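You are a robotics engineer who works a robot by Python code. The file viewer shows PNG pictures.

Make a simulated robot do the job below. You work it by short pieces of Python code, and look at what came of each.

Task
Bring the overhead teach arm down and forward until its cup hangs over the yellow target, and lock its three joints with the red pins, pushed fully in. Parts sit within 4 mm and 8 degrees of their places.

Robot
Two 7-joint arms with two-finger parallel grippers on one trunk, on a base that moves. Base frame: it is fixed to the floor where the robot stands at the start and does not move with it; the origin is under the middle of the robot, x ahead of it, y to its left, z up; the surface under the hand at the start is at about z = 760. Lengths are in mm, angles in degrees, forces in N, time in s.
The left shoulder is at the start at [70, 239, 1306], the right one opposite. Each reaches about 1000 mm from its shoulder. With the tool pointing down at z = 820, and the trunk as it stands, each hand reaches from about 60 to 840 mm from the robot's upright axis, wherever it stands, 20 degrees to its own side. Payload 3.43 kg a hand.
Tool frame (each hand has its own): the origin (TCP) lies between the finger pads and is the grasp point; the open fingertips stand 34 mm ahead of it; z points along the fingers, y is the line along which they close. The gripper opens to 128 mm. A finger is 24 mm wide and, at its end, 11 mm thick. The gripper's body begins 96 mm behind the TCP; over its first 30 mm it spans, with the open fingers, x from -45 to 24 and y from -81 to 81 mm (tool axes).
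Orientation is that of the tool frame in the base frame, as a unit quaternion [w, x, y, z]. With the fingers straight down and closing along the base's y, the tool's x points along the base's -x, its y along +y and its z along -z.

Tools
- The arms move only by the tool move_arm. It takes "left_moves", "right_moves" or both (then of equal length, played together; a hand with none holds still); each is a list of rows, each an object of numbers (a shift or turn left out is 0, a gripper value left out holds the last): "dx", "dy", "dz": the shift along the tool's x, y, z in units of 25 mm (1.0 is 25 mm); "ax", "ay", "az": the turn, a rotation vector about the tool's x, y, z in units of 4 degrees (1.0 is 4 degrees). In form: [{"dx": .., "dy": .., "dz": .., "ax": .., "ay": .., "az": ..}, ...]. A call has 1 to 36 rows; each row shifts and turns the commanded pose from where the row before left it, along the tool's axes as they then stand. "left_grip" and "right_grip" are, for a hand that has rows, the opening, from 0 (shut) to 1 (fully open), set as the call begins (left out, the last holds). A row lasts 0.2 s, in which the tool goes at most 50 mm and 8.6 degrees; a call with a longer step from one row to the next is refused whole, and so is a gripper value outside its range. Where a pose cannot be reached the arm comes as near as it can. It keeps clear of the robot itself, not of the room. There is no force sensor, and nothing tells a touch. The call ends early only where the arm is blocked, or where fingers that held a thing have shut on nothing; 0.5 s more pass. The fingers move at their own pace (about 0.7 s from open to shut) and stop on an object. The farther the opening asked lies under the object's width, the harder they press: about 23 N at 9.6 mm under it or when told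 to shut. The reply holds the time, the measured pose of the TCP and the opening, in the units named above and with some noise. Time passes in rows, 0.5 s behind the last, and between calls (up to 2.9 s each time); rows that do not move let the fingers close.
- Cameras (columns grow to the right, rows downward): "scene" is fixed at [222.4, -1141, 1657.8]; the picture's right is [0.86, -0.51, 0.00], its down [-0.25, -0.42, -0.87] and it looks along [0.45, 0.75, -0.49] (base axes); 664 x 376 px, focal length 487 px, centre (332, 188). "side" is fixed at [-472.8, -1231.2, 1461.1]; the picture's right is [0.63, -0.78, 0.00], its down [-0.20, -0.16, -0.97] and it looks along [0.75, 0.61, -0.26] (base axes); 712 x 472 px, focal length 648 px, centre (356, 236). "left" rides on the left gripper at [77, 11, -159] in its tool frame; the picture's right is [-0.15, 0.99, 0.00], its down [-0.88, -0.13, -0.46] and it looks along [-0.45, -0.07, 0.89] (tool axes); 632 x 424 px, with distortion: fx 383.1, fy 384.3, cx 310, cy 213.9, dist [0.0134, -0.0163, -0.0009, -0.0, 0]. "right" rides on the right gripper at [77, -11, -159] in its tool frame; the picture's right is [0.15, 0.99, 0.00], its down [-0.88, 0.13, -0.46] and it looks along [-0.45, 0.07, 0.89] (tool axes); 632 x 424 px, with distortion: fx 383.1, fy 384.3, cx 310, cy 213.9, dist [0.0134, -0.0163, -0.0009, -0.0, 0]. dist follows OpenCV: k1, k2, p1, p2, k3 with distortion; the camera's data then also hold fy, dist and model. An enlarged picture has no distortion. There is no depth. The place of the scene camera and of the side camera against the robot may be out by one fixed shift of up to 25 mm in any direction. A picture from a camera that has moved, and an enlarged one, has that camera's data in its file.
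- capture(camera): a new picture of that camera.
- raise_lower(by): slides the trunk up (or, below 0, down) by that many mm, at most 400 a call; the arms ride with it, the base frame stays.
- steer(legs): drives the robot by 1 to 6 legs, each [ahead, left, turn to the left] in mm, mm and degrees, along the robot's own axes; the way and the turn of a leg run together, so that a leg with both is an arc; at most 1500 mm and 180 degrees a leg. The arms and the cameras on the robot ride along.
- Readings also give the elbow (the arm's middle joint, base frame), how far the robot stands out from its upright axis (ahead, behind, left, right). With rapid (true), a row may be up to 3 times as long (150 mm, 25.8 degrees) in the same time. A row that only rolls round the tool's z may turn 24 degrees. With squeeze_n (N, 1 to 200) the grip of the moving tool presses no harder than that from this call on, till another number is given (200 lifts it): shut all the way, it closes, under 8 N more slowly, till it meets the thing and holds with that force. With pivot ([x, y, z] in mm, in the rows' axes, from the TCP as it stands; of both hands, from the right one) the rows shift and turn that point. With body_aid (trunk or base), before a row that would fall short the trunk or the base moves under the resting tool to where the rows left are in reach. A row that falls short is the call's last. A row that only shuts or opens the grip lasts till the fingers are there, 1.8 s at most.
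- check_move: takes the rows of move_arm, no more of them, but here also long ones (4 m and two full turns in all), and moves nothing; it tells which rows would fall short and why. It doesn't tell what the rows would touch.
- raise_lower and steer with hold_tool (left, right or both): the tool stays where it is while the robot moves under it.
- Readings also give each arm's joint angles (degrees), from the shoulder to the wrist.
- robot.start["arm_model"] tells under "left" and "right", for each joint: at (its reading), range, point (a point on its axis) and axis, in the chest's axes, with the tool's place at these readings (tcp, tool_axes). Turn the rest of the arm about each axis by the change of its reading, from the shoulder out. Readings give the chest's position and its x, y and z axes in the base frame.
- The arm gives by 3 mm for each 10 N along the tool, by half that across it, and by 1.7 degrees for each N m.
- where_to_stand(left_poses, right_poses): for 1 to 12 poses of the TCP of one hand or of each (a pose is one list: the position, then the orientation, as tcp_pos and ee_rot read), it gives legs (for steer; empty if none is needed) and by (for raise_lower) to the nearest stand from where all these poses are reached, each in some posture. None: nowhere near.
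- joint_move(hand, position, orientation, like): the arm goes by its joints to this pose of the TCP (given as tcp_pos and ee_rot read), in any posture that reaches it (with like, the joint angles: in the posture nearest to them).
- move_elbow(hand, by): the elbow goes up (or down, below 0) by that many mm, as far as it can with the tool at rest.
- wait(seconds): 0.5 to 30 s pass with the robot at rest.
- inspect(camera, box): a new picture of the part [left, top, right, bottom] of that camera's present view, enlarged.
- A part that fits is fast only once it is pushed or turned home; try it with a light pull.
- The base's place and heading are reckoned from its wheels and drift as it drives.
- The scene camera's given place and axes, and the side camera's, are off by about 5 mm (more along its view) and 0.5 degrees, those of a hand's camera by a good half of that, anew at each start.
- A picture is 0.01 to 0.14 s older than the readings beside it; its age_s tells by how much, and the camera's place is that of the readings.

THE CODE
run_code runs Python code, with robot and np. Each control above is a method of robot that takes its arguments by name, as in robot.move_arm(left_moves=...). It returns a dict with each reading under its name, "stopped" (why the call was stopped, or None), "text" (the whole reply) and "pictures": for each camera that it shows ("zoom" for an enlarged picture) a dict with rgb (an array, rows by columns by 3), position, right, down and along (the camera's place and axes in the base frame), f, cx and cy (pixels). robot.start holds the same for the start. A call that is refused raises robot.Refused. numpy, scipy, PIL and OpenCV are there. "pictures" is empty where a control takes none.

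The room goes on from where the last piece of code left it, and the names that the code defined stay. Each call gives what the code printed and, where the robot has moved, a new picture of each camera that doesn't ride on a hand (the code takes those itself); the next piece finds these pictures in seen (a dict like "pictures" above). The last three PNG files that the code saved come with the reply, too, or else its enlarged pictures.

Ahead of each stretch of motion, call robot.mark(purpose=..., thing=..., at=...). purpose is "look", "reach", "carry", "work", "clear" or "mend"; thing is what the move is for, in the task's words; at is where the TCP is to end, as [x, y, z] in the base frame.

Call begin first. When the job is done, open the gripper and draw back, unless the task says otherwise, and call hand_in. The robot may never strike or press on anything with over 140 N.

Request:
begin()

```text
The code runs in /workdir/runs/start0.
time_s: 0.0
left_tcp_pos: [638.3, 154.3, 1375.2]
left_ee_rot: [-0.001, -0.001, 1.0, -0.001]
left_finger_gap: 128.2
left_joint angles: [111.7, 24.5, -77.2, 75.6, -74.9, 115.2, -123.2]
left_elbow: [442.3, 387.9, 1460.7]
right_tcp_pos: [417.5, -314.3, 1315.6]
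right_ee_rot: [0.0, 0.0, 1.0, 0.001]
right_finger_gap: 127.8
right_joint angles: [-11.3, 135.0, 30.1, 123.3, 134.0, -76.5, 44.8]
right_elbow: [156.9, -530.4, 1606.9]
trunk travel left (down, up): [-786.0, 154.0]
robot x, y, heading: [-3.7, -0.1, -0.0]
stands out: [695.0, 299.0, 469.0, 618.0]
chest position: [3.8, -0.6, 1306.2]
chest axes: [[1.0, 0.0, -0.0036], [0.0, 1.0, 0.0007], [0.0036, -0.0007, 1.0]]
at 0 s; pictures: scene, side
```

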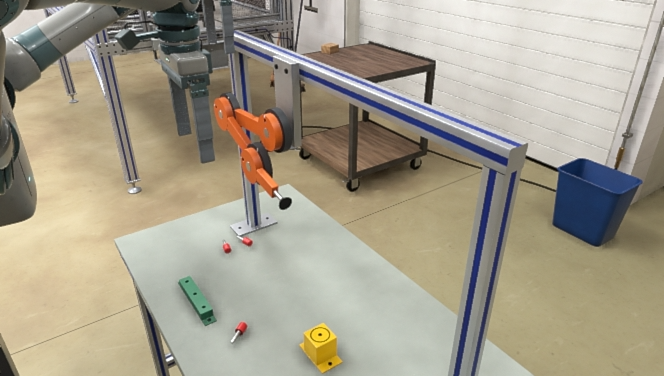

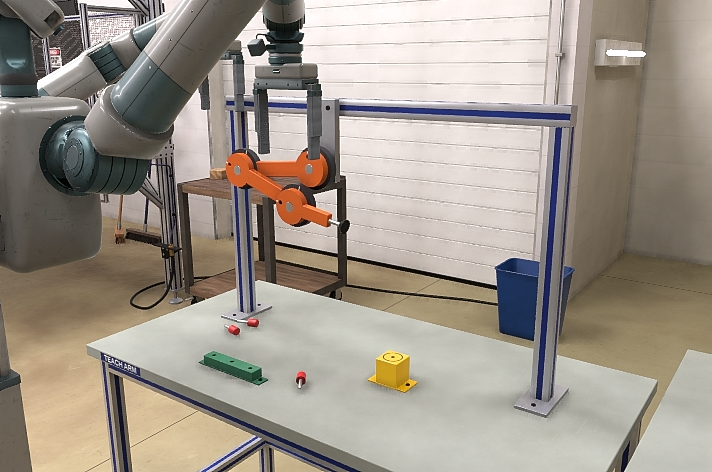

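```python
from PIL import Image
print(robot.start.keys())
print(robot.start['text'])
print(robot.start['arm_model'])
def save(p,name):
    Image.fromarray(np.asarray(p['rgb']).astype(np.uint8)).save(name)
a=robot.inspect(camera='scene',box=[195,75,325,225]); save(a['pictures']['zoom'],'a.png')
b=robot.inspect(camera='side',box=[215,130,365,245]); save(b['pictures']['zoom'],'b.png')
c=robot.inspect(camera='side',box=[180,295,440,410]); save(c['pictures']['zoom'],'c.png')
for q in (a,b,c):
    print({k:(v if k!='rgb' else v.shape) for k,v in q['pictures']['zoom'].items()})
```

```text
dict_keys(['stopped', 'text', 'time_s', 'left_tcp_pos', 'left_ee_rot', 'left_finger_gap', 'left_joint angles', 'left_elbow', 'right_tcp_pos', 'right_ee_rot', 'right_finger_gap', 'right_joint angles', 'right_elbow', 'trunk travel left (down, up)', 'robot x, y, heading', 'stands out', 'chest position', 'chest axes', 'pictures', 'arm_model'])
time_s: 0.0
left_tcp_pos: [638.3, 154.3, 1375.2]
left_ee_rot: [-0.001, -0.001, 1.0, -0.001]
left_finger_gap: 128.2
left_joint angles: [111.7, 24.5, -77.2, 75.6, -74.9, 115.2, -123.2]
left_elbow: [442.3, 387.9, 1460.7]
right_tcp_pos: [417.5, -314.3, 1315.6]
right_ee_rot: [0.0, 0.0, 1.0, 0.001]
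right_finger_gap: 127.8
right_joint angles: [-11.3, 135.0, 30.1, 123.3, 134.0, -76.5, 44.8]
right_elbow: [156.9, -530.4, 1606.9]
trunk travel left (down, up): [-786.0, 154.0]
robot x, y, heading: [-3.7, -0.1, -0.0]
stands out: [695.0, 299.0, 469.0, 618.0]
chest position: [3.8, -0.6, 1306.2]
chest axes: [[1.0, 0.0, -0.0036], [0.0, 1.0, 0.0007], [0.0036, -0.0007, 1.0]]
{'left': {'at': [111.69, 24.49, -77.24, 75.56, -74.92, 115.2, -123.23], 'range': [[-66.0, 170.0], [-23.0, 147.0], [-147.0, 147.0], [2.0, 144.0], [-164.0, 164.0], [-115.0, 115.0], [-172.0, 172.0]], 'point': [[65.3, 164.2, 0.5], [65.3, 240.3, 0.4], [173.8, 293.6, 44.0], [436.6, 389.0, 157.3], [514.1, 328.0, 211.4], [627.2, 154.9, 309.7], [627.6, 154.9, 254.7]], 'axis': [[0.0, -1.0, 0.0007], [-0.3729, 0.0006, 0.9279], [-0.8444, -0.4147, -0.3391], [0.4486, -0.2016, -0.8707], [-0.4941, 0.7559, -0.4296], [0.8358, 0.549, 0.0047], [-0.0063, 0.0009, 1.0]], 'slides': [False, False, False, False, False, False, False], 'tcp': [628.7, 154.7, 73.8], 'tool_axes': [[-1.0, -0.0012, -0.0063], [-0.0012, 1.0, -0.0009], [0.0063, -0.0009, -1.0]]}, 'right': {'at': [-11.29, 134.98, 30.1, 123.27, 133.98, -76.46, 44.78], 'range': [[-66.0, 170.0], [-23.0, 147.0], [-147.0, 147.0], [2.0, 144.0], [-164.0, 164.0], [-115.0, 115.0], [-172.0, 172.0]], 'point': [[65.3, -162.4, 0.7], [65.3, -238.5, 0.8], [82.8, -329.4, 90.0], [153.5, -529.8, 304.1], [248.2, -469.0, 301.6], [406.6, -312.4, 249.2], [407.1, -312.4, 194.2]], 'axis': [[0.0, -1.0, 0.0007], [-0.9813, 0.0001, 0.1922], [0.1359, -0.7069, 0.6942], [-0.3745, 0.612, 0.6966], [0.6924, 0.6842, -0.229], [0.7038, -0.7103, 0.0056], [0.0077, -0.0003, -1.0]], 'slides': [False, False, False, False, False, False, False], 'tcp': [408.5, -312.5, 13.2], 'tool_axes': [[-1.0, 0.0007, -0.0077], [0.0007,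 1.0, -0.0003], [0.0077, -0.0003, -1.0]]}}
{'position': array([  222.4, -1141. ,  1657.8]), 'right': array([ 0.8604, -0.5096,  0.    ]), 'down': array([-0.2483, -0.4192, -0.8733]), 'along': array([ 0.4451,  0.7514, -0.4872]), 'f': 1219.7, 'cx': 512.5, 'cy': 283.3, 'age_s': 0.046, 'rgb': (376, 664, 3)}
{'position': array([ -472.8, -1231.2,  1461.1]), 'right': array([ 0.6318, -0.7752,  0.    ]), 'down': array([-0.1991, -0.1622, -0.9665]), 'along': array([ 0.7492,  0.6106, -0.2568]), 'f': 2661.3, 'cx': 626.9, 'cy': 435.1, 'age_s': 0.022, 'rgb': (472, 712, 3)}
{'position': array([ -472.8, -1231.2,  1461.1]), 'right': array([ 0.6318, -0.7752,  0.    ]), 'down': array([-0.1991, -0.1622, -0.9665]), 'along': array([ 0.7492,  0.6106, -0.2568]), 'f': 1775.6, 'cx': 482.0, 'cy': -83.0, 'age_s': 0.022, 'rgb': (472, 712, 3)}
at 0 s; pictures: a.png, b.png, c.png
```

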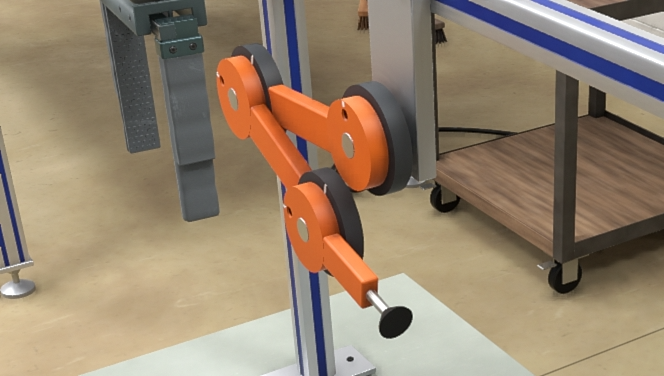

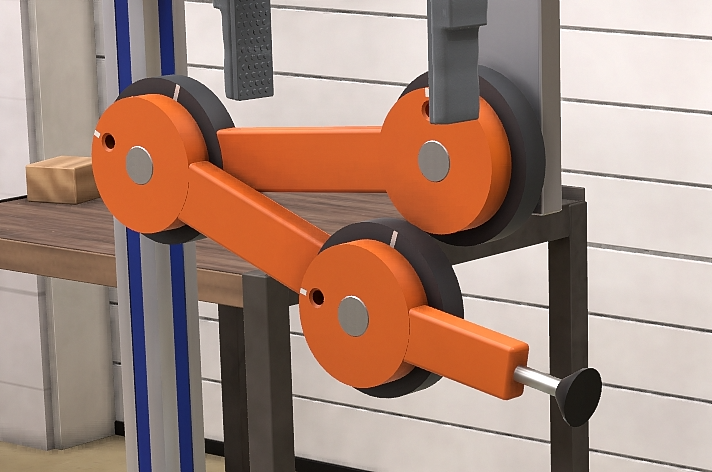

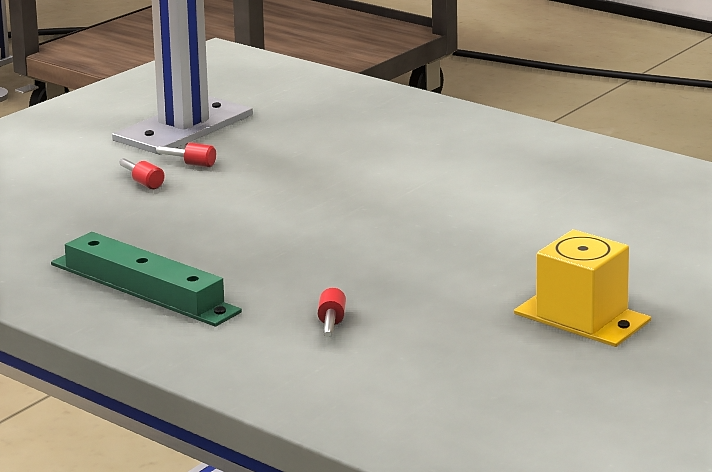

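```python
l=robot.capture(camera='left'); save(l['pictures']['left'],'a.png')
r=robot.capture(camera='right'); save(r['pictures']['right'],'b.png')
for q in (l['pictures']['left'],r['pictures']['right']):
    print({k:(v if k!='rgb' else v.shape) for k,v in q.items()})
L0=l['pictures']['left'];R0=r['pictures']['right']
```

```text
{'position': array([ 561. ,  164.5, 1533.1]), 'right': array([ 1.443e-01,  9.895e-01, -8.000e-04]), 'down': array([ 0.8813, -0.1282,  0.4549]), 'along': array([ 0.45  , -0.0664, -0.8906]), 'f': 383.1, 'cx': 310.0, 'cy': 213.9, 'fy': 384.3, 'dist': array([ 0.0134, -0.0163, -0.0009, -0.    ,  0.    ]), 'model': 'radial', 'age_s': 0.026, 'rgb': (424, 632, 3)}
{'position': array([ 340.9, -326.1, 1474.6]), 'right': array([-0.1474,  0.989 ,  0.0021]), 'down': array([0.8804, 0.1303, 0.456 ]), 'along': array([ 0.4507,  0.069 , -0.89  ]), 'f': 383.1, 'cx': 310.0, 'cy': 213.9, 'fy': 384.3, 'dist': array([ 0.0134, -0.0163, -0.0009, -0.    ,  0.    ]), 'model': 'radial', 'age_s': 0.022, 'rgb': (424, 632, 3)}
at 0 s; pictures: a.png, b.png
```

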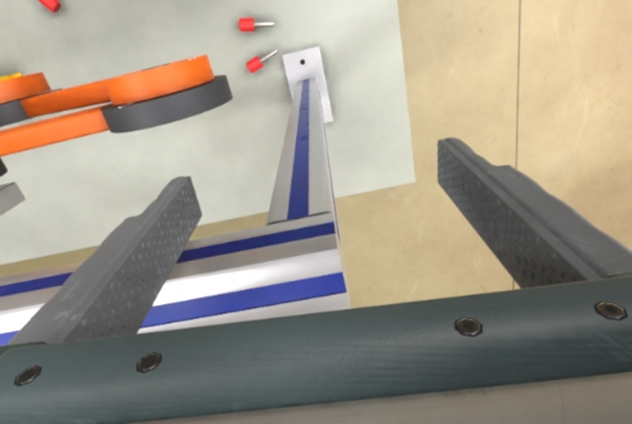

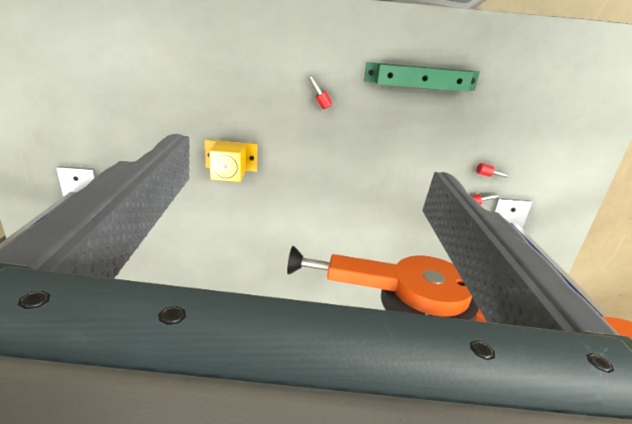

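```python
import cv2
from scipy.spatial.transform import Rotation as Rot
from scipy.optimize import least_squares
Z={}
def zoom(cam,box,name,file=None):
    q=robot.inspect(camera=cam,box=[int(round(v)) for v in box])
    p=q['pictures']['zoom']; Z[name]=p
    save(p,file or name+'.png')
    return p
def ray(p,u,v):
    x=(u-p['cx'])/p['f']; y=(v-p['cy'])/p.get('fy',p['f'])
    if 'dist' in p and p['dist'] is not None:
        K=np.array([[p['f'],0,p['cx']],[0,p.get('fy',p['f']),p['cy']],[0,0,1]])
        x,y=cv2.undistortPoints(np.array([[[u,v]]],float),K,np.array(p['dist'],float))[0,0]
    d=np.array(p['right'])*x+np.array(p['down'])*y+np.array(p['along'])
    return np.array(p['position'],float),d/np.linalg.norm(d)
def proj(p,X):
    X=np.atleast_2d(np.array(X,float))-np.array(p['position'])
    M=np.array([p['right'],p['down'],p['along']]).T
    c=np.linalg.solve(M,X.T).T
    x=c[:,0]/c[:,2]; y=c[:,1]/c[:,2]
    if 'dist' in p and p['dist'] is not None:
        k1,k2,p1,p2,k3=p['dist']; r2=x*x+y*y; s=1+k1*r2+k2*r2**2+k3*r2**3
        x,y=x*s+2*p1*x*y+p2*(r2+2*x*x), y*s+p1*(r2+2*y*y)+2*p2*x*y
    return np.stack([p['cx']+p['f']*x,p['cy']+p.get('fy',p['f'])*y],1).squeeze()
def tri(obs):
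    A=np.zeros((3,3));b=np.zeros(3);R=[]
    for p,u,v in obs:
        o,d=ray(p,u,v);M=np.eye(3)-np.outer(d,d);A+=M;b+=M@o;R.append((o,M))
    X=np.linalg.solve(A,b)
    return X.round(1),[round(float(np.linalg.norm(M@(X-o))),1) for o,M in R]
def onplane(p,u,v,n,c):
    o,d=ray(p,u,v);n=np.array(n,float)
    return o+d*(c-n@o)/(n@d)
zoom('side',[210,140,300,200],'sJ2')
zoom('side',[270,138,360,198],'sJ1')
zoom('side',[265,177,355,237],'sJ3')
```

```text
at 0 s; pictures: sJ2.png, sJ1.png, sJ3.png
```

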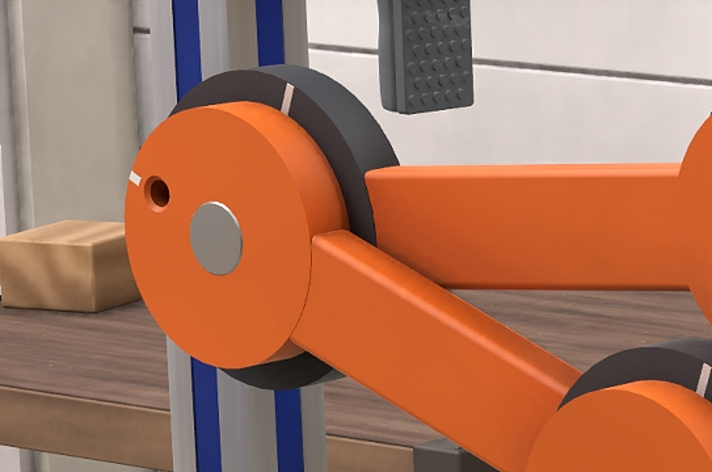

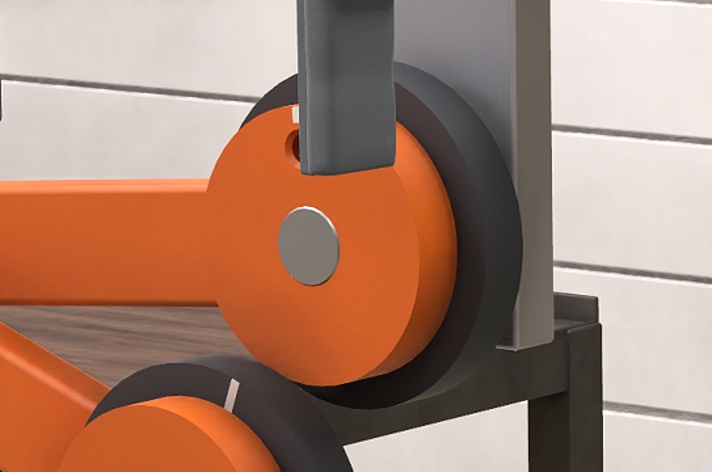

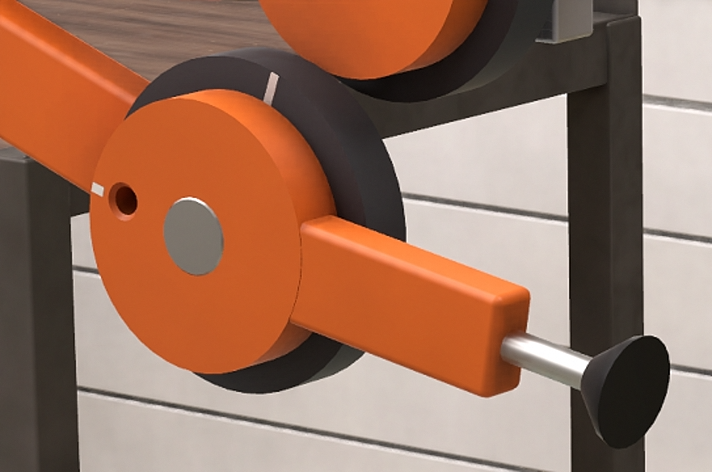

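```python
zoom('scene',[180,83,282,141],'cJ2')
zoom('scene',[225,100,327,158],'cJ1')
zoom('scene',[205,140,333,213],'cJ3')
```

```text
at 0 s; pictures: cJ2.png, cJ1.png, cJ3.png
```

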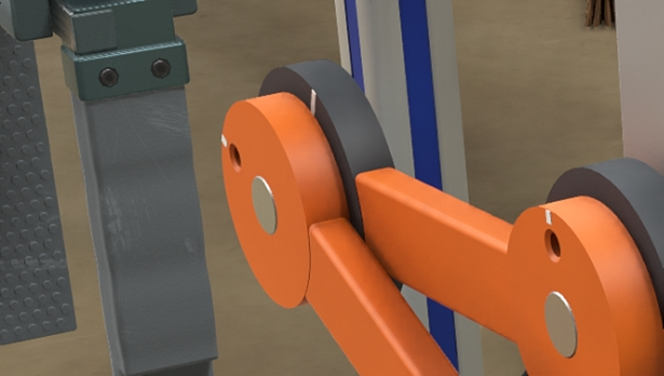

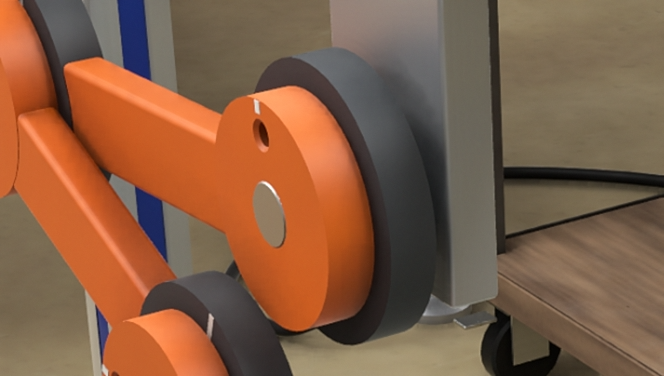

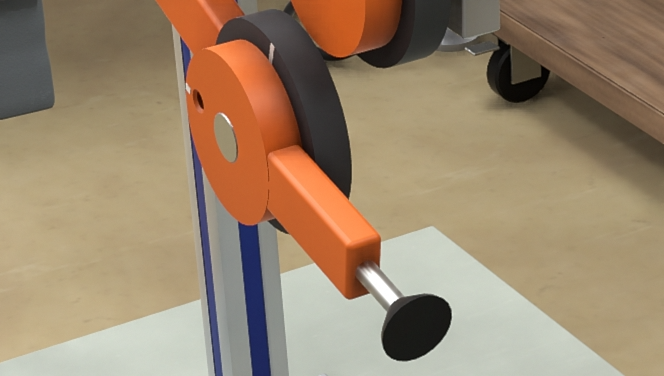

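```python
Zb=b['pictures']['zoom'];Zc=c['pictures']['zoom']
S0=robot.start['pictures']['scene'];D0=robot.start['pictures']['side']
print('J1',tri([(Z['sJ1'],308,247),(Z['cJ1'],268,215)]))
print('J2',tri([(Z['sJ2'],215,238),(Z['cJ2'],263,205)]))
print('J3',tri([(Z['sJ3'],192,236),(Z['cJ3'],224,138)]),tri([(Z['sJ3'],192,236),(Z['cJ3'],224,138),(R0,433,277)]))
print('h2',tri([(Z['sJ2'],156,193),(Z['cJ2'],236,157)]))
print('h3',tri([(Z['sJ3'],123,201),(Z['cJ3'],198,100)]))
print('m2',tri([(Z['sJ2'],290,85),(Z['cJ2'],314,90)]))
print('m3',tri([(Z['sJ3'],275,74),(Z['cJ3'],272,44)]))
print('cup',tri([(Z['sJ3'],632,392),(Z['cJ3'],417,328)]))
print('target',tri([(Zc,583,248),(S0,320,334),(R0,226,166)]))
print('rack',tri([(Zc,142,260),(R0,425,78)]))
zoom('right',[180,120,285,190],'rT')
zoom('right',[270,235,480,335],'rJ3')
zoom('left',[0,30,260,200],'lJ2')
```

```text
J1 (array([ 611.4, -202.2, 1230.2]), [6.6, 6.6])
J2 (array([ 577.6,   10.3, 1211.4]), [6.9, 6.9])
J3 (array([ 572.4, -173.4, 1143.8]), [6.7, 6.7]) (array([ 574.4, -162.3, 1139.1]), [10.6, 5.4, 8.5])
h2 (array([ 577. ,   36.9, 1223.1]), [6.8, 6.8])
h3 (array([ 571.9, -145.1, 1150.9]), [6.9, 6.9])
m2 (array([ 598.2,   -4.9, 1259. ]), [7.0, 7.0])
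m3 (array([ 592.9, -189.1, 1191.5]), [6.9, 6.9])
cup (array([ 594.3, -324.8, 1115.5]), [6.6, 6.6])
target (array([ 605.4, -443.6,  828.3]), [11.9, 7.2, 10.3])
rack (array([ 410.4, -126. ,  792.9]), [9.8, 9.8])
at 0 s; pictures: rT.png, rJ3.png, lJ2.png
```

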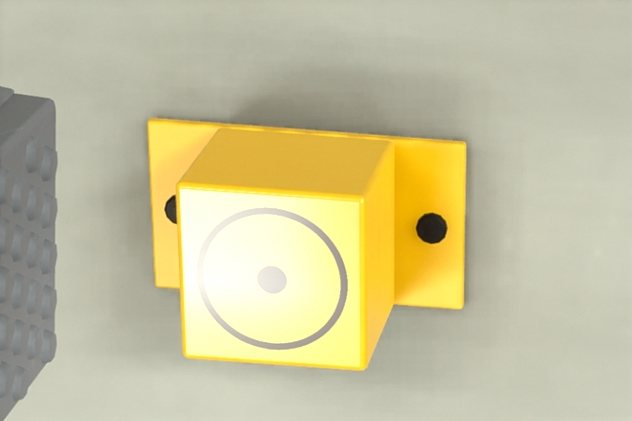

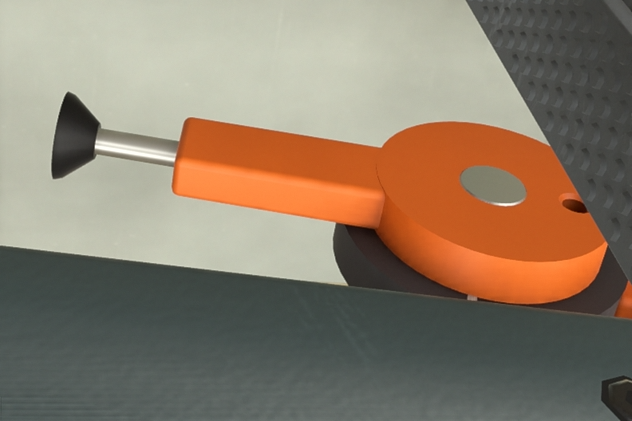

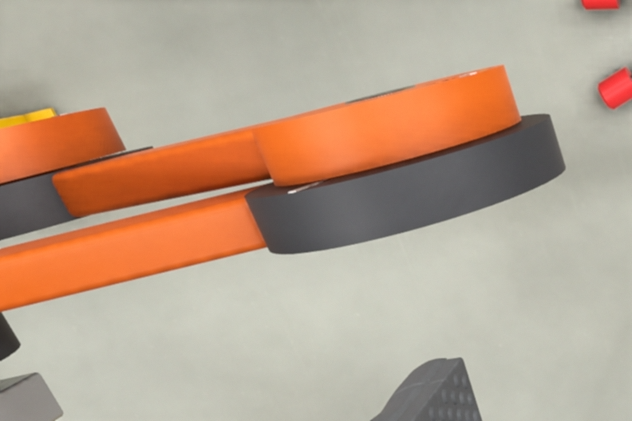

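```python
zoom('side',[345,335,441,399],'sT')
zoom('scene',[268,316,374,376],'cT')
zoom('right',[355,35,495,129],'rR')
```

```text
at 0 s; pictures: sT.png, cT.png, rR.png
```

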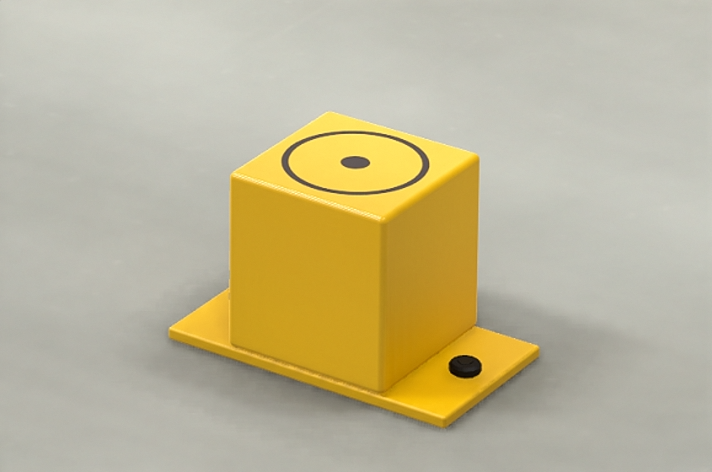

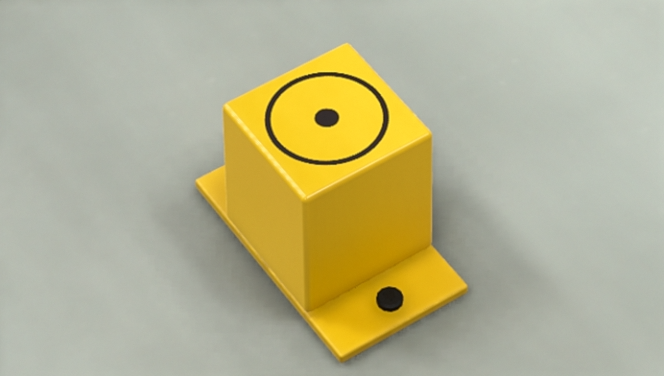

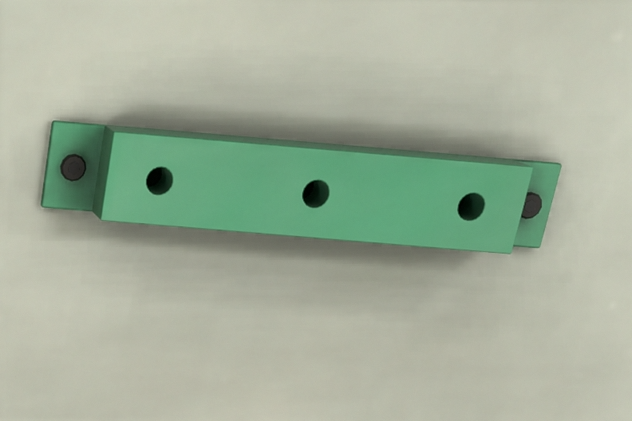

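```python
zoom('side',[190,320,320,406],'sR')
zoom('scene',[145,268,285,347],'cR')
zoom('left',[215,0,365,100],'lP')
```

```text
at 0 s; pictures: sR.png, cR.png, lP.png
```

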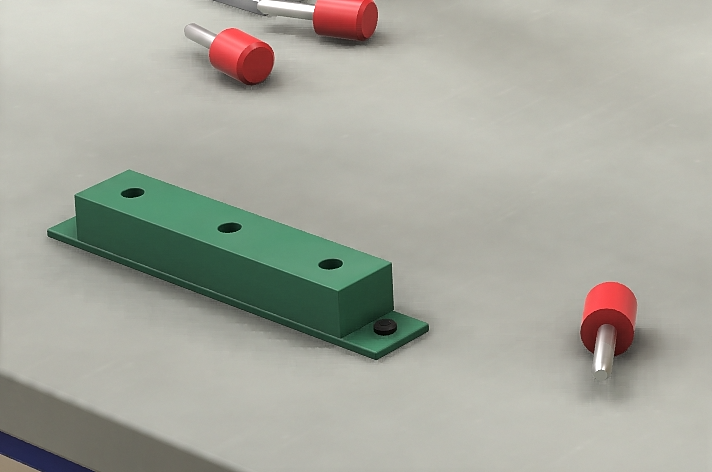

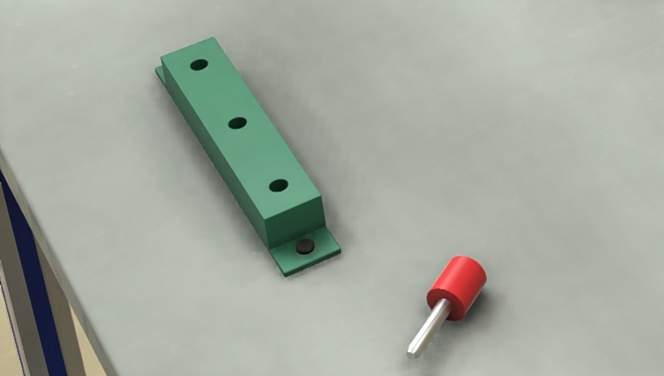

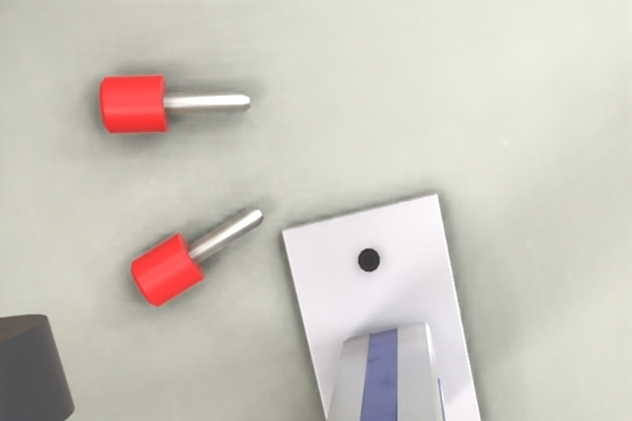

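```python
zoom('side',[200,287,290,347],'sP')
zoom('scene',[200,205,300,262],'cP')
zoom('right',[450,150,560,224],'rP')
```

```text
at 0 s; pictures: sP.png, cP.png, rP.png
```

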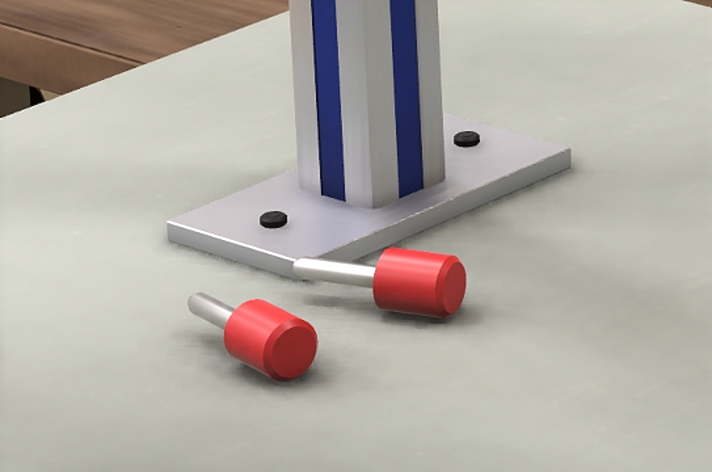

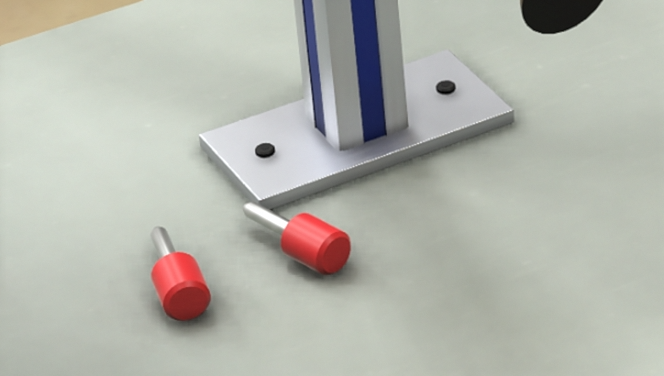

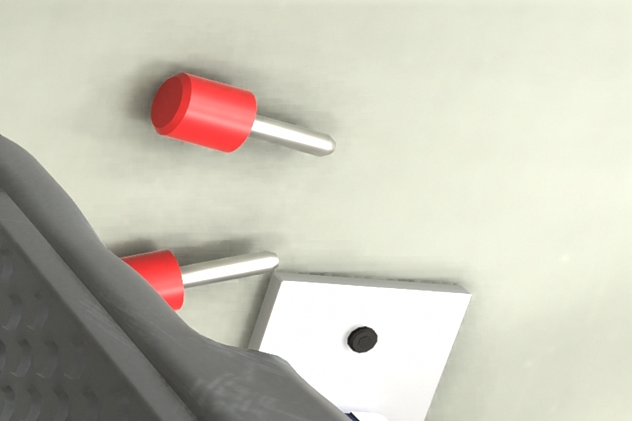

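```python
zoom('side',[495,365,585,425],'sF')
zoom('right',[30,150,120,210],'rF')
zoom('right',[280,62,370,122],'rP1')
```

```text
at 0 s; pictures: sF.png, rF.png, rP1.png
```

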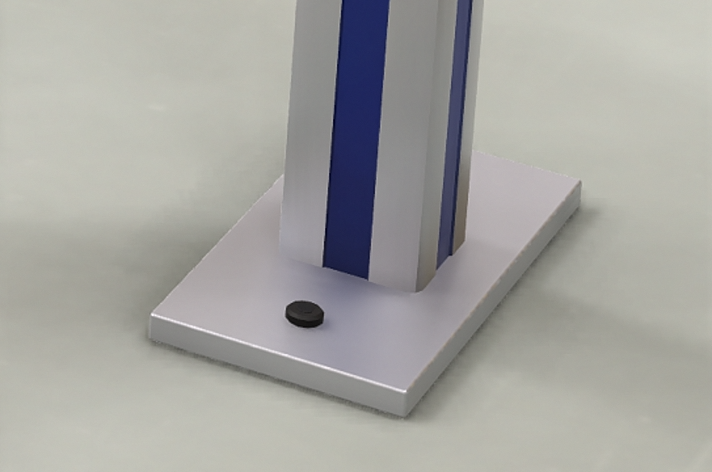

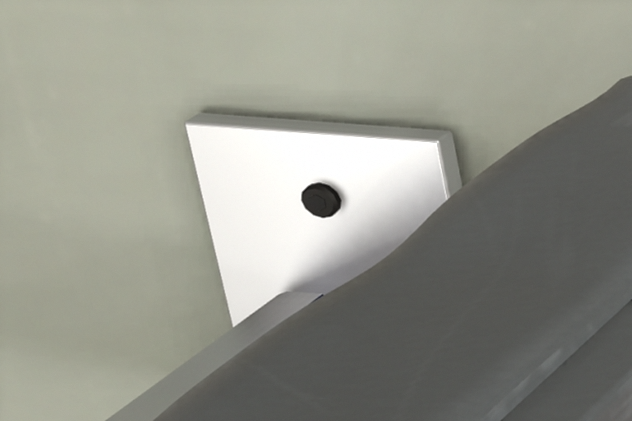

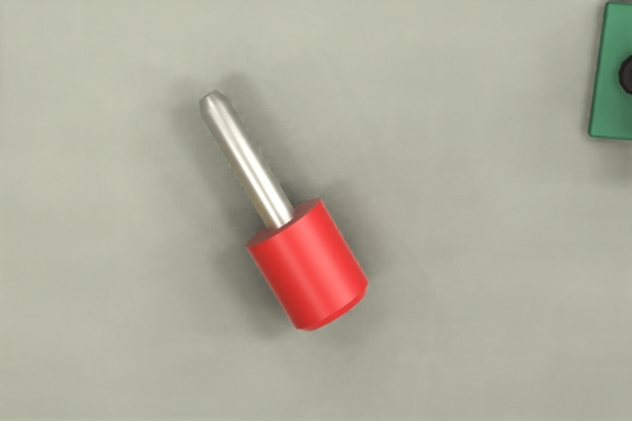

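```python
Z['a']=a['pictures']['zoom'];Z['b']=Zb;Z['c']=Zc
camof={'a':'scene','b':'side','c':'side'}
def cam_of(n):
    return camof.get(n) or {'s':'side','c':'scene','r':'right','l':'left'}[n[0]]
OBS={
'T':[('sT',355,162.5),('cT',326.5,118),('rT',272,279.5)],
'Tb1':[('sT',465,363),('cT',389.5,297.5)],
'Tc1':[('sT',168,329),('cT',195,180),('rT',466,142)],
'Tc2':[('sT',444,419),('cT',342,358),('rT',148,120)],
'Tc3':[('sT',539,347),('cT',467,286),('rT',155,287)],
'R1':[('sR',132.5,192.5),('cR',199,64.5),('rR',471,206.5)],
'R2':[('sR',229.5,227.5),('cR',237.5,123),('rR',316,193.5)],
'R3':[('sR',330.5,264),('cR',278.5,185.5),('rR',159.5,181)],
'Rb':[('sR',385,324.5),('cR',305,245),('rR',73,167.5)],
'Rc':[('sR',376,353),('cR',284,273),('rR',52,122)],
'Fb':[('sP',273.5,217),('cP',264.5,148.5),('rP',363,340),('lP',369,260)],
'Fb2':[('sP',466.5,136.5),('cP',446,85.5)],
'Fc1':[('sP',167,222),('cP',199,135),('rP',472,293.5),('lP',437.5,194.5)],
'Fc2':[('cP',260,200),('rP',282,280),('lP',282.5,231)],
'Fc3':[('sP',571,149),('cP',514,110)],
'Gb':[('sF',305,310),('rF',320,201)],
'Gc1':[('sF',151,314),('rF',439,141)],
'Gc2':[('sF',407,392),('rF',186,124)],
'J1':[('sJ1',307,247),('cJ1',268,215)],
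'J2':[('sJ2',215,238.5),('cJ2',263,206)],
'J3':[('sJ3',192,236.5),('cJ3',224.5,138),('rJ3',492.5,185)],
'h2':[('sJ2',156,193),('cJ2',236,157)],
'h3':[('sJ3',123,201),('cJ3',198,100)],
'm2':[('sJ2',290,85),('cJ2',314,90),('lJ2',293,192)],
'm3':[('sJ3',275,74),('cJ3',272,44)],
'cup':[('sJ3',633,392),('cJ3',417,328)],
'tipB':[('lP',250,101.5),('rP',334,146)],
'tipC':[('lP',262,213),('rP',278,260)],
}
tcp=np.array(robot.start['right_tcp_pos'])
KN=[('sJ2',400,112,tcp+[-12,64,-34]),('sJ2',472,105,tcp+[12,64,-34]),('sJ1',310,175,tcp+[-12,-75,-34]),('sJ1',395,166,tcp+[12,-75,-34]),
('a',186,221,tcp+[-12,-75,-34]),('a',219,215,tcp+[12,-75,-34]),('a',130,152,tcp+[-12,64,-34]),('a',160,147,tcp+[12,64,-34])]
for n,u,v,X in KN: print(n,u,v,proj(Z[n],X).round(1), 'mm/px',round(np.linalg.norm(X-Z[n]['position'])/Z[n]['f'],2))
cams=['scene','side','left','right']
def corr(p,c):
    q=dict(p); M=np.array([p['right'],p['down'],p['along']]).T
    U,_,Vt=np.linalg.svd(M);M=U@Vt
    M2=M@Rot.from_rotvec(np.radians(c[3:6])).as_matrix()
    q['position']=np.array(p['position'])+M@c[:3]
    q['right'],q['down'],q['along']=M2.T
    return q
names=list(OBS)
X0=np.array([tri([(Z[n],u,v) for n,u,v in OBS[k]])[0] for k in names])
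def res(x,verbose=False):
    C={c:x[6*i:6*i+6] for i,c in enumerate(cams)};P=x[24:].reshape(-1,3);r=[]
    Q={n:corr(Z[n],C[cam_of(n)]) for n in Z}
    for k,X in zip(names,P):
        for n,u,v in OBS[k]:
            e=proj(Q[n],X)-[u,v]; r+=list(e/1.0)
            if verbose and np.abs(e).max()>1.5: print(k,n,e.round(1))
    for n,u,v,X in KN:
        e=proj(Q[n],X)-[u,v]; r+=list(e*np.linalg.norm(X-Z[n]['position'])/Z[n]['f']/2.0)
        if verbose: print('kn',n,e.round(1))
    for c in cams:
        r+=list(C[c][:3]/(15 if c in('scene','side') else 2.5))+list(C[c][3:]/(0.5 if c in('scene','side') else 0.3))
    return np.array(r)
sol=least_squares(res,np.r_[np.zeros(24),X0.ravel()],loss='soft_l1')
res(sol.x,True)
C={c:sol.x[6*i:6*i+6] for i,c in enumerate(cams)}
for c in cams: print(c,C[c].round(2))
PT=dict(zip(names,sol.x[24:].reshape(-1,3)))
for k in PT: print(k,PT[k].round(1))
print(corr(S0,C['scene'])['position']-S0['position'],corr(D0,C['side'])['position']-D0['position'])
```

```text
sJ2 400 112 [346.1 127. ] mm/px 0.26
sJ2 472 105 [415.6 117.1] mm/px 0.26
sJ1 310 175 [269.2 193.3] mm/px 0.24
sJ1 395 166 [337.7 182. ] mm/px 0.24
a 186 221 [180.8 236.2] mm/px 0.71
a 219 215 [215.  228.2] mm/px 0.71
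a 130 152 [125.4 165.4] mm/px 0.81
a 160 147 [156.4 159. ] mm/px 0.81
kn sJ2 [2.6 0.7]
kn sJ2 [-0.4 -1.9]
kn sJ1 [13.9  1.7]
kn sJ1 [-2.9 -0.2]
kn a [-0.8  1.1]
kn a [ 0.3 -0.8]
kn a [-0.6  0.6]
kn a [ 0.3 -0.6]
scene [-2.62  8.1  -1.02 -0.1  -0.   -0.04]
side [-0.91  6.99 -3.88  0.12 -0.55 -0.02]
left [-0.36  1.03 -0.3   0.23 -0.17 -0.01]
right [-1.31 -0.18  0.89 -0.17 -0.12 -0.11]
T [ 602.  -442.8  822.6]
Tb1 [ 604.5 -483.1  767.9]
Tc1 [ 570.8 -394.8  763.7]
Tc2 [ 578.  -494.4  764. ]
Tc3 [ 633.2 -490.5  764.4]
R1 [402.7 -59.8 785.3]
R2 [ 407.  -119.6  785.3]
R3 [ 411.3 -179.4  785.4]
Rb [ 413.4 -209.7  766.8]
Rc [ 398.4 -220.6  763.5]
Fb [629.6 137.3 769.3]
Fb2 [729.7 145.1 769.1]
Fc1 [607.8 171.  765.6]
Fc2 [612.6 101.4 766.2]
Fc3 [751.8 111.6 765.7]
Gb [ 691.3 -740.8  772.4]
Gc1 [ 669.6 -707.7  768.9]
Gc2 [ 675.  -776.7  768.9]
J1 [ 611.6 -184.7 1219.4]
J2 [ 577.    31.9 1199.9]
J3 [ 571.7 -156.3 1132. ]
h2 [ 576.7   59.7 1211.9]
h3 [ 570.6 -128.2 1139.4]
m2 [ 598.3   17.1 1248.3]
m3 [ 592.3 -172.5 1180.4]
cup [ 592.5 -312.5 1104.5]
tipB [559.9  97.4 770.7]
tipC [603.7  94.4 770.8]
[-4.7192884  -2.82677996 -6.58160039] [-4.86816411 -2.79821193 -5.76484576]
at 0 s; pictures: none, as the robot has not moved
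```

```python
KN=[k for i,k in enumerate(KN) if i!=2]
ix={k:i for i,k in enumerate(names)}
def res2(x):
    r=list(res(x));P=x[24:].reshape(-1,3);g=lambda k:P[ix[k]]
    for grp in (['Fb','Fb2','Gb'],['Fc1','Fc2','Fc3','Gc1','Gc2'],['Tc1','Tc2','Tc3','Rc'],['R1','R2','R3'],['Rb','Tb1']):
        z=np.array([g(k)[2] for k in grp]); r+=list((z-z.mean())/0.3)
    return np.array(r)
sol=least_squares(res2,sol.x,loss='soft_l1')
C={c:sol.x[6*i:6*i+6] for i,c in enumerate(cams)}
for c in cams: print(c,C[c].round(2))
PT=dict(zip(names,sol.x[24:].reshape(-1,3)))
d=PT['Fb']-PT['Gb']; yaw=np.arctan2(-d[0],d[1]); print('yaw',np.degrees(yaw),np.linalg.norm(d))
A=np.array([np.cos(yaw),np.sin(yaw),0]);S=np.array([-np.sin(yaw),np.cos(yaw),0]);UP=np.array([0,0,1.])
F=np.array([A,S,UP])
for k in PT: print(k,PT[k].round(1),(F@PT[k]).round(1))
def pol(p,q):
    e=F@(p-q);return round(np.hypot(e[1],e[2]),1),round(np.degrees(np.arctan2(e[2],e[1])),1)
for p,q in (('J2','J1'),('J3','J2'),('cup','J3'),('h2','J2'),('m2','J2'),('h3','J3'),('m3','J3')): print(p,q,pol(PT[p],PT[q]))
def Q(n): return corr(Z[n],C[cam_of(n)])
h1=onplane(Q('cJ1'),261,135,A,A@PT['J1']+1.5);print('h1',pol(h1,PT['J1']))
k1=onplane(Q('cJ1'),257,106,A,A@PT['J1']+1.5);print('k1',pol(k1,PT['J1']))
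zoom('side',[215,0,365,170],'sG')
zoom('scene',[100,0,300,170],'cG')
```

```text
scene [-2.3  10.19  0.02  0.03 -0.05  0.04]
side [-1.99 10.43 -2.9   0.25 -0.54  0.09]
left [-0.66  1.44 -0.56  0.29 -0.1   0.  ]
right [-1.09  0.06  1.39 -0.16 -0.01 -0.05]
yaw 4.040214243853486 879.0488641062782
T [ 601.8 -441.   822.4] [ 569.2 -482.3  822.4]
Tb1 [ 604.4 -481.1  767.5] [ 569.  -522.5  767.5]
Tc1 [ 570.5 -393.1  763.8] [ 541.4 -432.3  763.8]
Tc2 [ 577.8 -492.5  763.8] [ 541.6 -532.   763.8]
Tc3 [ 633.1 -488.6  763.9] [ 597.1 -532.   763.9]
R1 [402.7 -58.3 786.2] [397.6 -86.5 786.2]
R2 [ 406.9 -118.   786.2] [ 397.6 -146.4  786.2]
R3 [ 411.2 -177.8  786.1] [ 397.6 -206.3  786.1]
Rb [ 413.2 -208.   767.4] [ 397.5 -236.6  767.4]
Rc [ 398.4 -218.8  763.9] [ 382.  -246.3  763.9]
Fb [629.1 138.1 771.4] [637.3  93.4 771.4]
Fb2 [728.9 145.5 771.3] [737.3  93.8 771.3]
Fc1 [607.3 171.6 767.8] [617.9 128.4 767.8]
Fc2 [612.2 102.4 767.9] [617.9  59.  767.9]
Fc3 [750.9 112.1 767.8] [757.   58.9 767.8]
Gb [ 691.  -738.8  771.4] [ 637.3 -785.7  771.4]
Gc1 [ 669.3 -705.7  767.9] [ 617.9 -751.1  767.9]
Gc2 [ 674.6 -774.6  767.8] [ 618.4 -820.3  767.8]
J1 [ 611.5 -184.1 1219.7] [ 597.  -226.7 1219.7]
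J2 [ 576.8   32.2 1200.9] [ 577.6   -8.6 1200.9]
J3 [ 571.6 -155.7 1132.5] [ 559.2 -195.5 1132.5]
h2 [ 576.5   59.9 1213. ] [ 579.3   19.1 1213. ]
h3 [ 570.5 -127.5 1140. ] [ 560.1 -167.3 1140. ]
m2 [ 598.2   17.5 1249.2] [ 597.9  -24.7 1249.2]
m3 [ 592.2 -171.8 1180.9] [ 578.6 -213.1 1180.9]
cup [ 592.4 -311.5 1104.5] [ 569.  -352.5 1104.5]
tipB [559.4  98.3 772.7] [565.   58.6 772.7]
tipC [603.2  95.2 772.7] [608.4  52.5 772.7]
J2 J1 (np.float64(219.0), np.float64(-4.9))
J3 J2 (np.float64(199.1), np.float64(-159.9))
cup J3 (np.float64(159.4), np.float64(-169.9))
h2 J2 (np.float64(30.2), np.float64(23.6))
m2 J2 (np.float64(50.9), np.float64(108.4))
h3 J3 (np.float64(29.2), np.float64(14.9))
m3 J3 (np.float64(51.5), np.float64(110.0))
h1 (np.float64(28.5), np.float64(82.0))
k1 (np.float64(38.8), np.float64(82.0))
at 0 s; pictures: sG.png, cG.png
```

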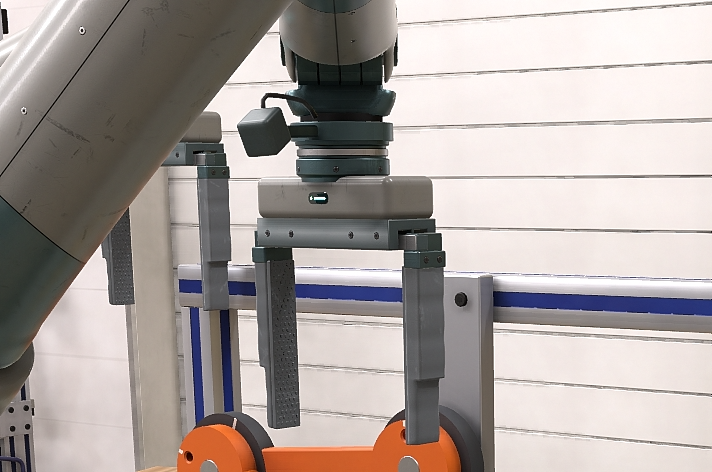

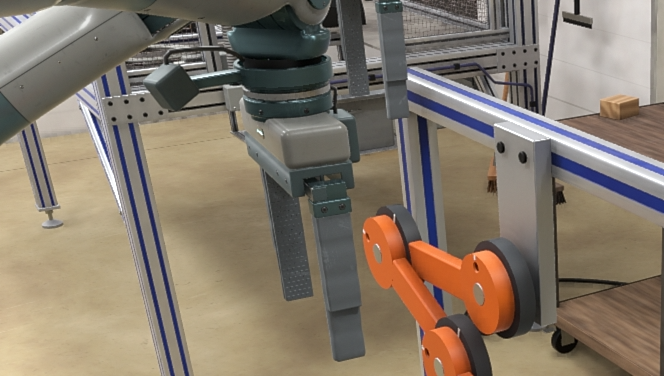

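```python
from scipy import ndimage as ndi
def redmask(p,seed=None):
    im=np.asarray(p['rgb']).astype(float)
    im=cv2.resize(im,None,fx=2,fy=2,interpolation=cv2.INTER_LINEAR)
    R_,G_,B_=im[...,0],im[...,1],im[...,2]
    m=(R_>1.55*G_)&(R_>1.55*B_)&(R_>50)&((G_-B_)<0.16*(R_-B_))
    m=ndi.binary_opening(m,iterations=2)
    lab,n=ndi.label(m)
    if seed is None: k=1+np.argmax(ndi.sum(m,lab,range(1,n+1)))
    else:
        sz=np.array(ndi.sum(m,lab,range(1,n+1)));cs=np.array(ndi.center_of_mass(m,lab,range(1,n+1)))[:,::-1]/2
        dd=np.linalg.norm(cs-seed,axis=1)+1e4*(sz<800);k=1+np.argmin(dd)
    yy,xx=np.nonzero(lab==k)
    return np.stack([(xx+.5)/2,(yy+.5)/2],1)
TH=np.linspace(0,2*np.pi,36,endpoint=False);DIRS=np.stack([np.cos(TH),np.sin(TH)],1)
def circ(c,d,r,n=72):
    d=d/np.linalg.norm(d);u=np.cross(d,[0.01,0.02,1]);u/=np.linalg.norm(u);v=np.cross(d,u)
    t=np.linspace(0,2*np.pi,n,endpoint=False)[:,None]
    return c+r*(np.cos(t)*u+np.sin(t)*v)
def headpts(c,d,R_,Lh,ch):  # c: centre of the head's front face
    return np.vstack([circ(c,d,R_),circ(c-d*(Lh-ch),d,R_),circ(c-d*Lh,d,R_-ch)])
def dvec(y,p): 
    y,p=np.radians([y,p]);return np.array([np.cos(y)*np.cos(p),np.sin(y)*np.cos(p),np.sin(p)])
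PV={'A':[('rP1',(308,265)),('sR',(610,305)),('cR',(458,285))],
    'B':[('lP',(132,104)),('rP',(203,112)),('sP',(272,340)),('cP',(182,285))],
    'C':[('lP',(167,270)),('sP',(420,283)),('cP',(316,243))]}
TIP={'A':[('rP1',208,93),('sR',602,375),('cR',411,355)],'B':[('lP',250.5,101.5),('rP',335,146.5)],'C':[('lP',262.5,213),('rP',278.5,260)]}
SUP={k:[(Q(n),(redmask(Z[n],np.array(s))@DIRS.T).max(0)) for n,s in v] for k,v in PV.items()}
def pres(x):
    R_,Lh,ch,Ls=x[:4];r=[]
    for i,k in enumerate('ABC'):
        c=x[4+5*i:7+5*i];d=dvec(*x[7+5*i:9+5*i])
        for p,s in SUP[k]: r+=list((proj(p,headpts(c,d,R_,Lh,ch))@DIRS.T).max(0)-s)
        for n,u,v in TIP[k]: r+=list(2*(proj(Q(n),c+d*Ls)-[u,v]))
    return np.array(r)
ps=least_squares(pres,[12,28,2,38,460,-285,772,205,0,555,60,772,82,0,618,58,772,112,0],loss='soft_l1')
print(ps.x[:4].round(2),np.sqrt(np.mean(ps.fun**2)));print(ps.x[4:].reshape(3,5).round(1))
PIN={k:ps.x[4+5*i:9+5*i] for i,k in enumerate('ABC')}
# link 3 corners
for nm,o in (('end top front',[('sJ3',497,305),('cJ3',348,246)]),('end top back',[('sJ3',529,290),('cJ3',380,236)]),('end bot front',[('sJ3',486,396),('cJ3',346,299)]),('root top front',[('sJ3',302,223),('cJ3',268,153)]),('root top back',[('sJ3',333,215),('cJ3',300,146)])):
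    X,e=tri([(Q(n),u,v) for n,u,v in o]);w=F@(X-PT['J3']);ph=np.radians(-169.9)
    print(nm,e,'a',round(A@X,1),'along',round(w[1]*np.cos(ph)+w[2]*np.sin(ph),1),'across',round(-w[1]*np.sin(ph)+w[2]*np.cos(ph),1))
for nm,o in (('bracket top',[('sG',478,275),('cG',532,140)]),('table corner',None)):
    if o: print(nm,F@tri([(Q(n),u,v) for n,u,v in o])[0])
print('table corner',F@onplane(corr(D0,C['side']),87,345,UP,760),F@onplane(corr(S0,C['scene']),115,239,UP,760))
```

```text
[10.79 25.84  2.13 36.74] 0.7012473235335341
[[ 461.  -289.4  771.2  220.6   -0. ]
 [ 555.4   62.   772.    83.6    1.1]
 [ 616.    60.9  772.   110.5    1. ]]
end top front [0.5, 0.5] a 561.4 along 113.0 across -13.7
end top back [0.2, 0.2] a 576.3 along 113.5 across -15.0
end bot front [0.3, 0.3] a 560.4 along 114.4 across 13.8
root top front [0.1, 0.1] a 560.9 along 39.7 across -16.1
root top back [0.5, 0.5] a 577.0 along 38.8 across -14.9
bracket top [ 645.43174308 -266.43707516 1380.1       ]
table corner [287.84250064 271.88945094 760.        ] [291.19327558 274.87220572 760.        ]
at 0 s; pictures: none, as the robot has not moved
```

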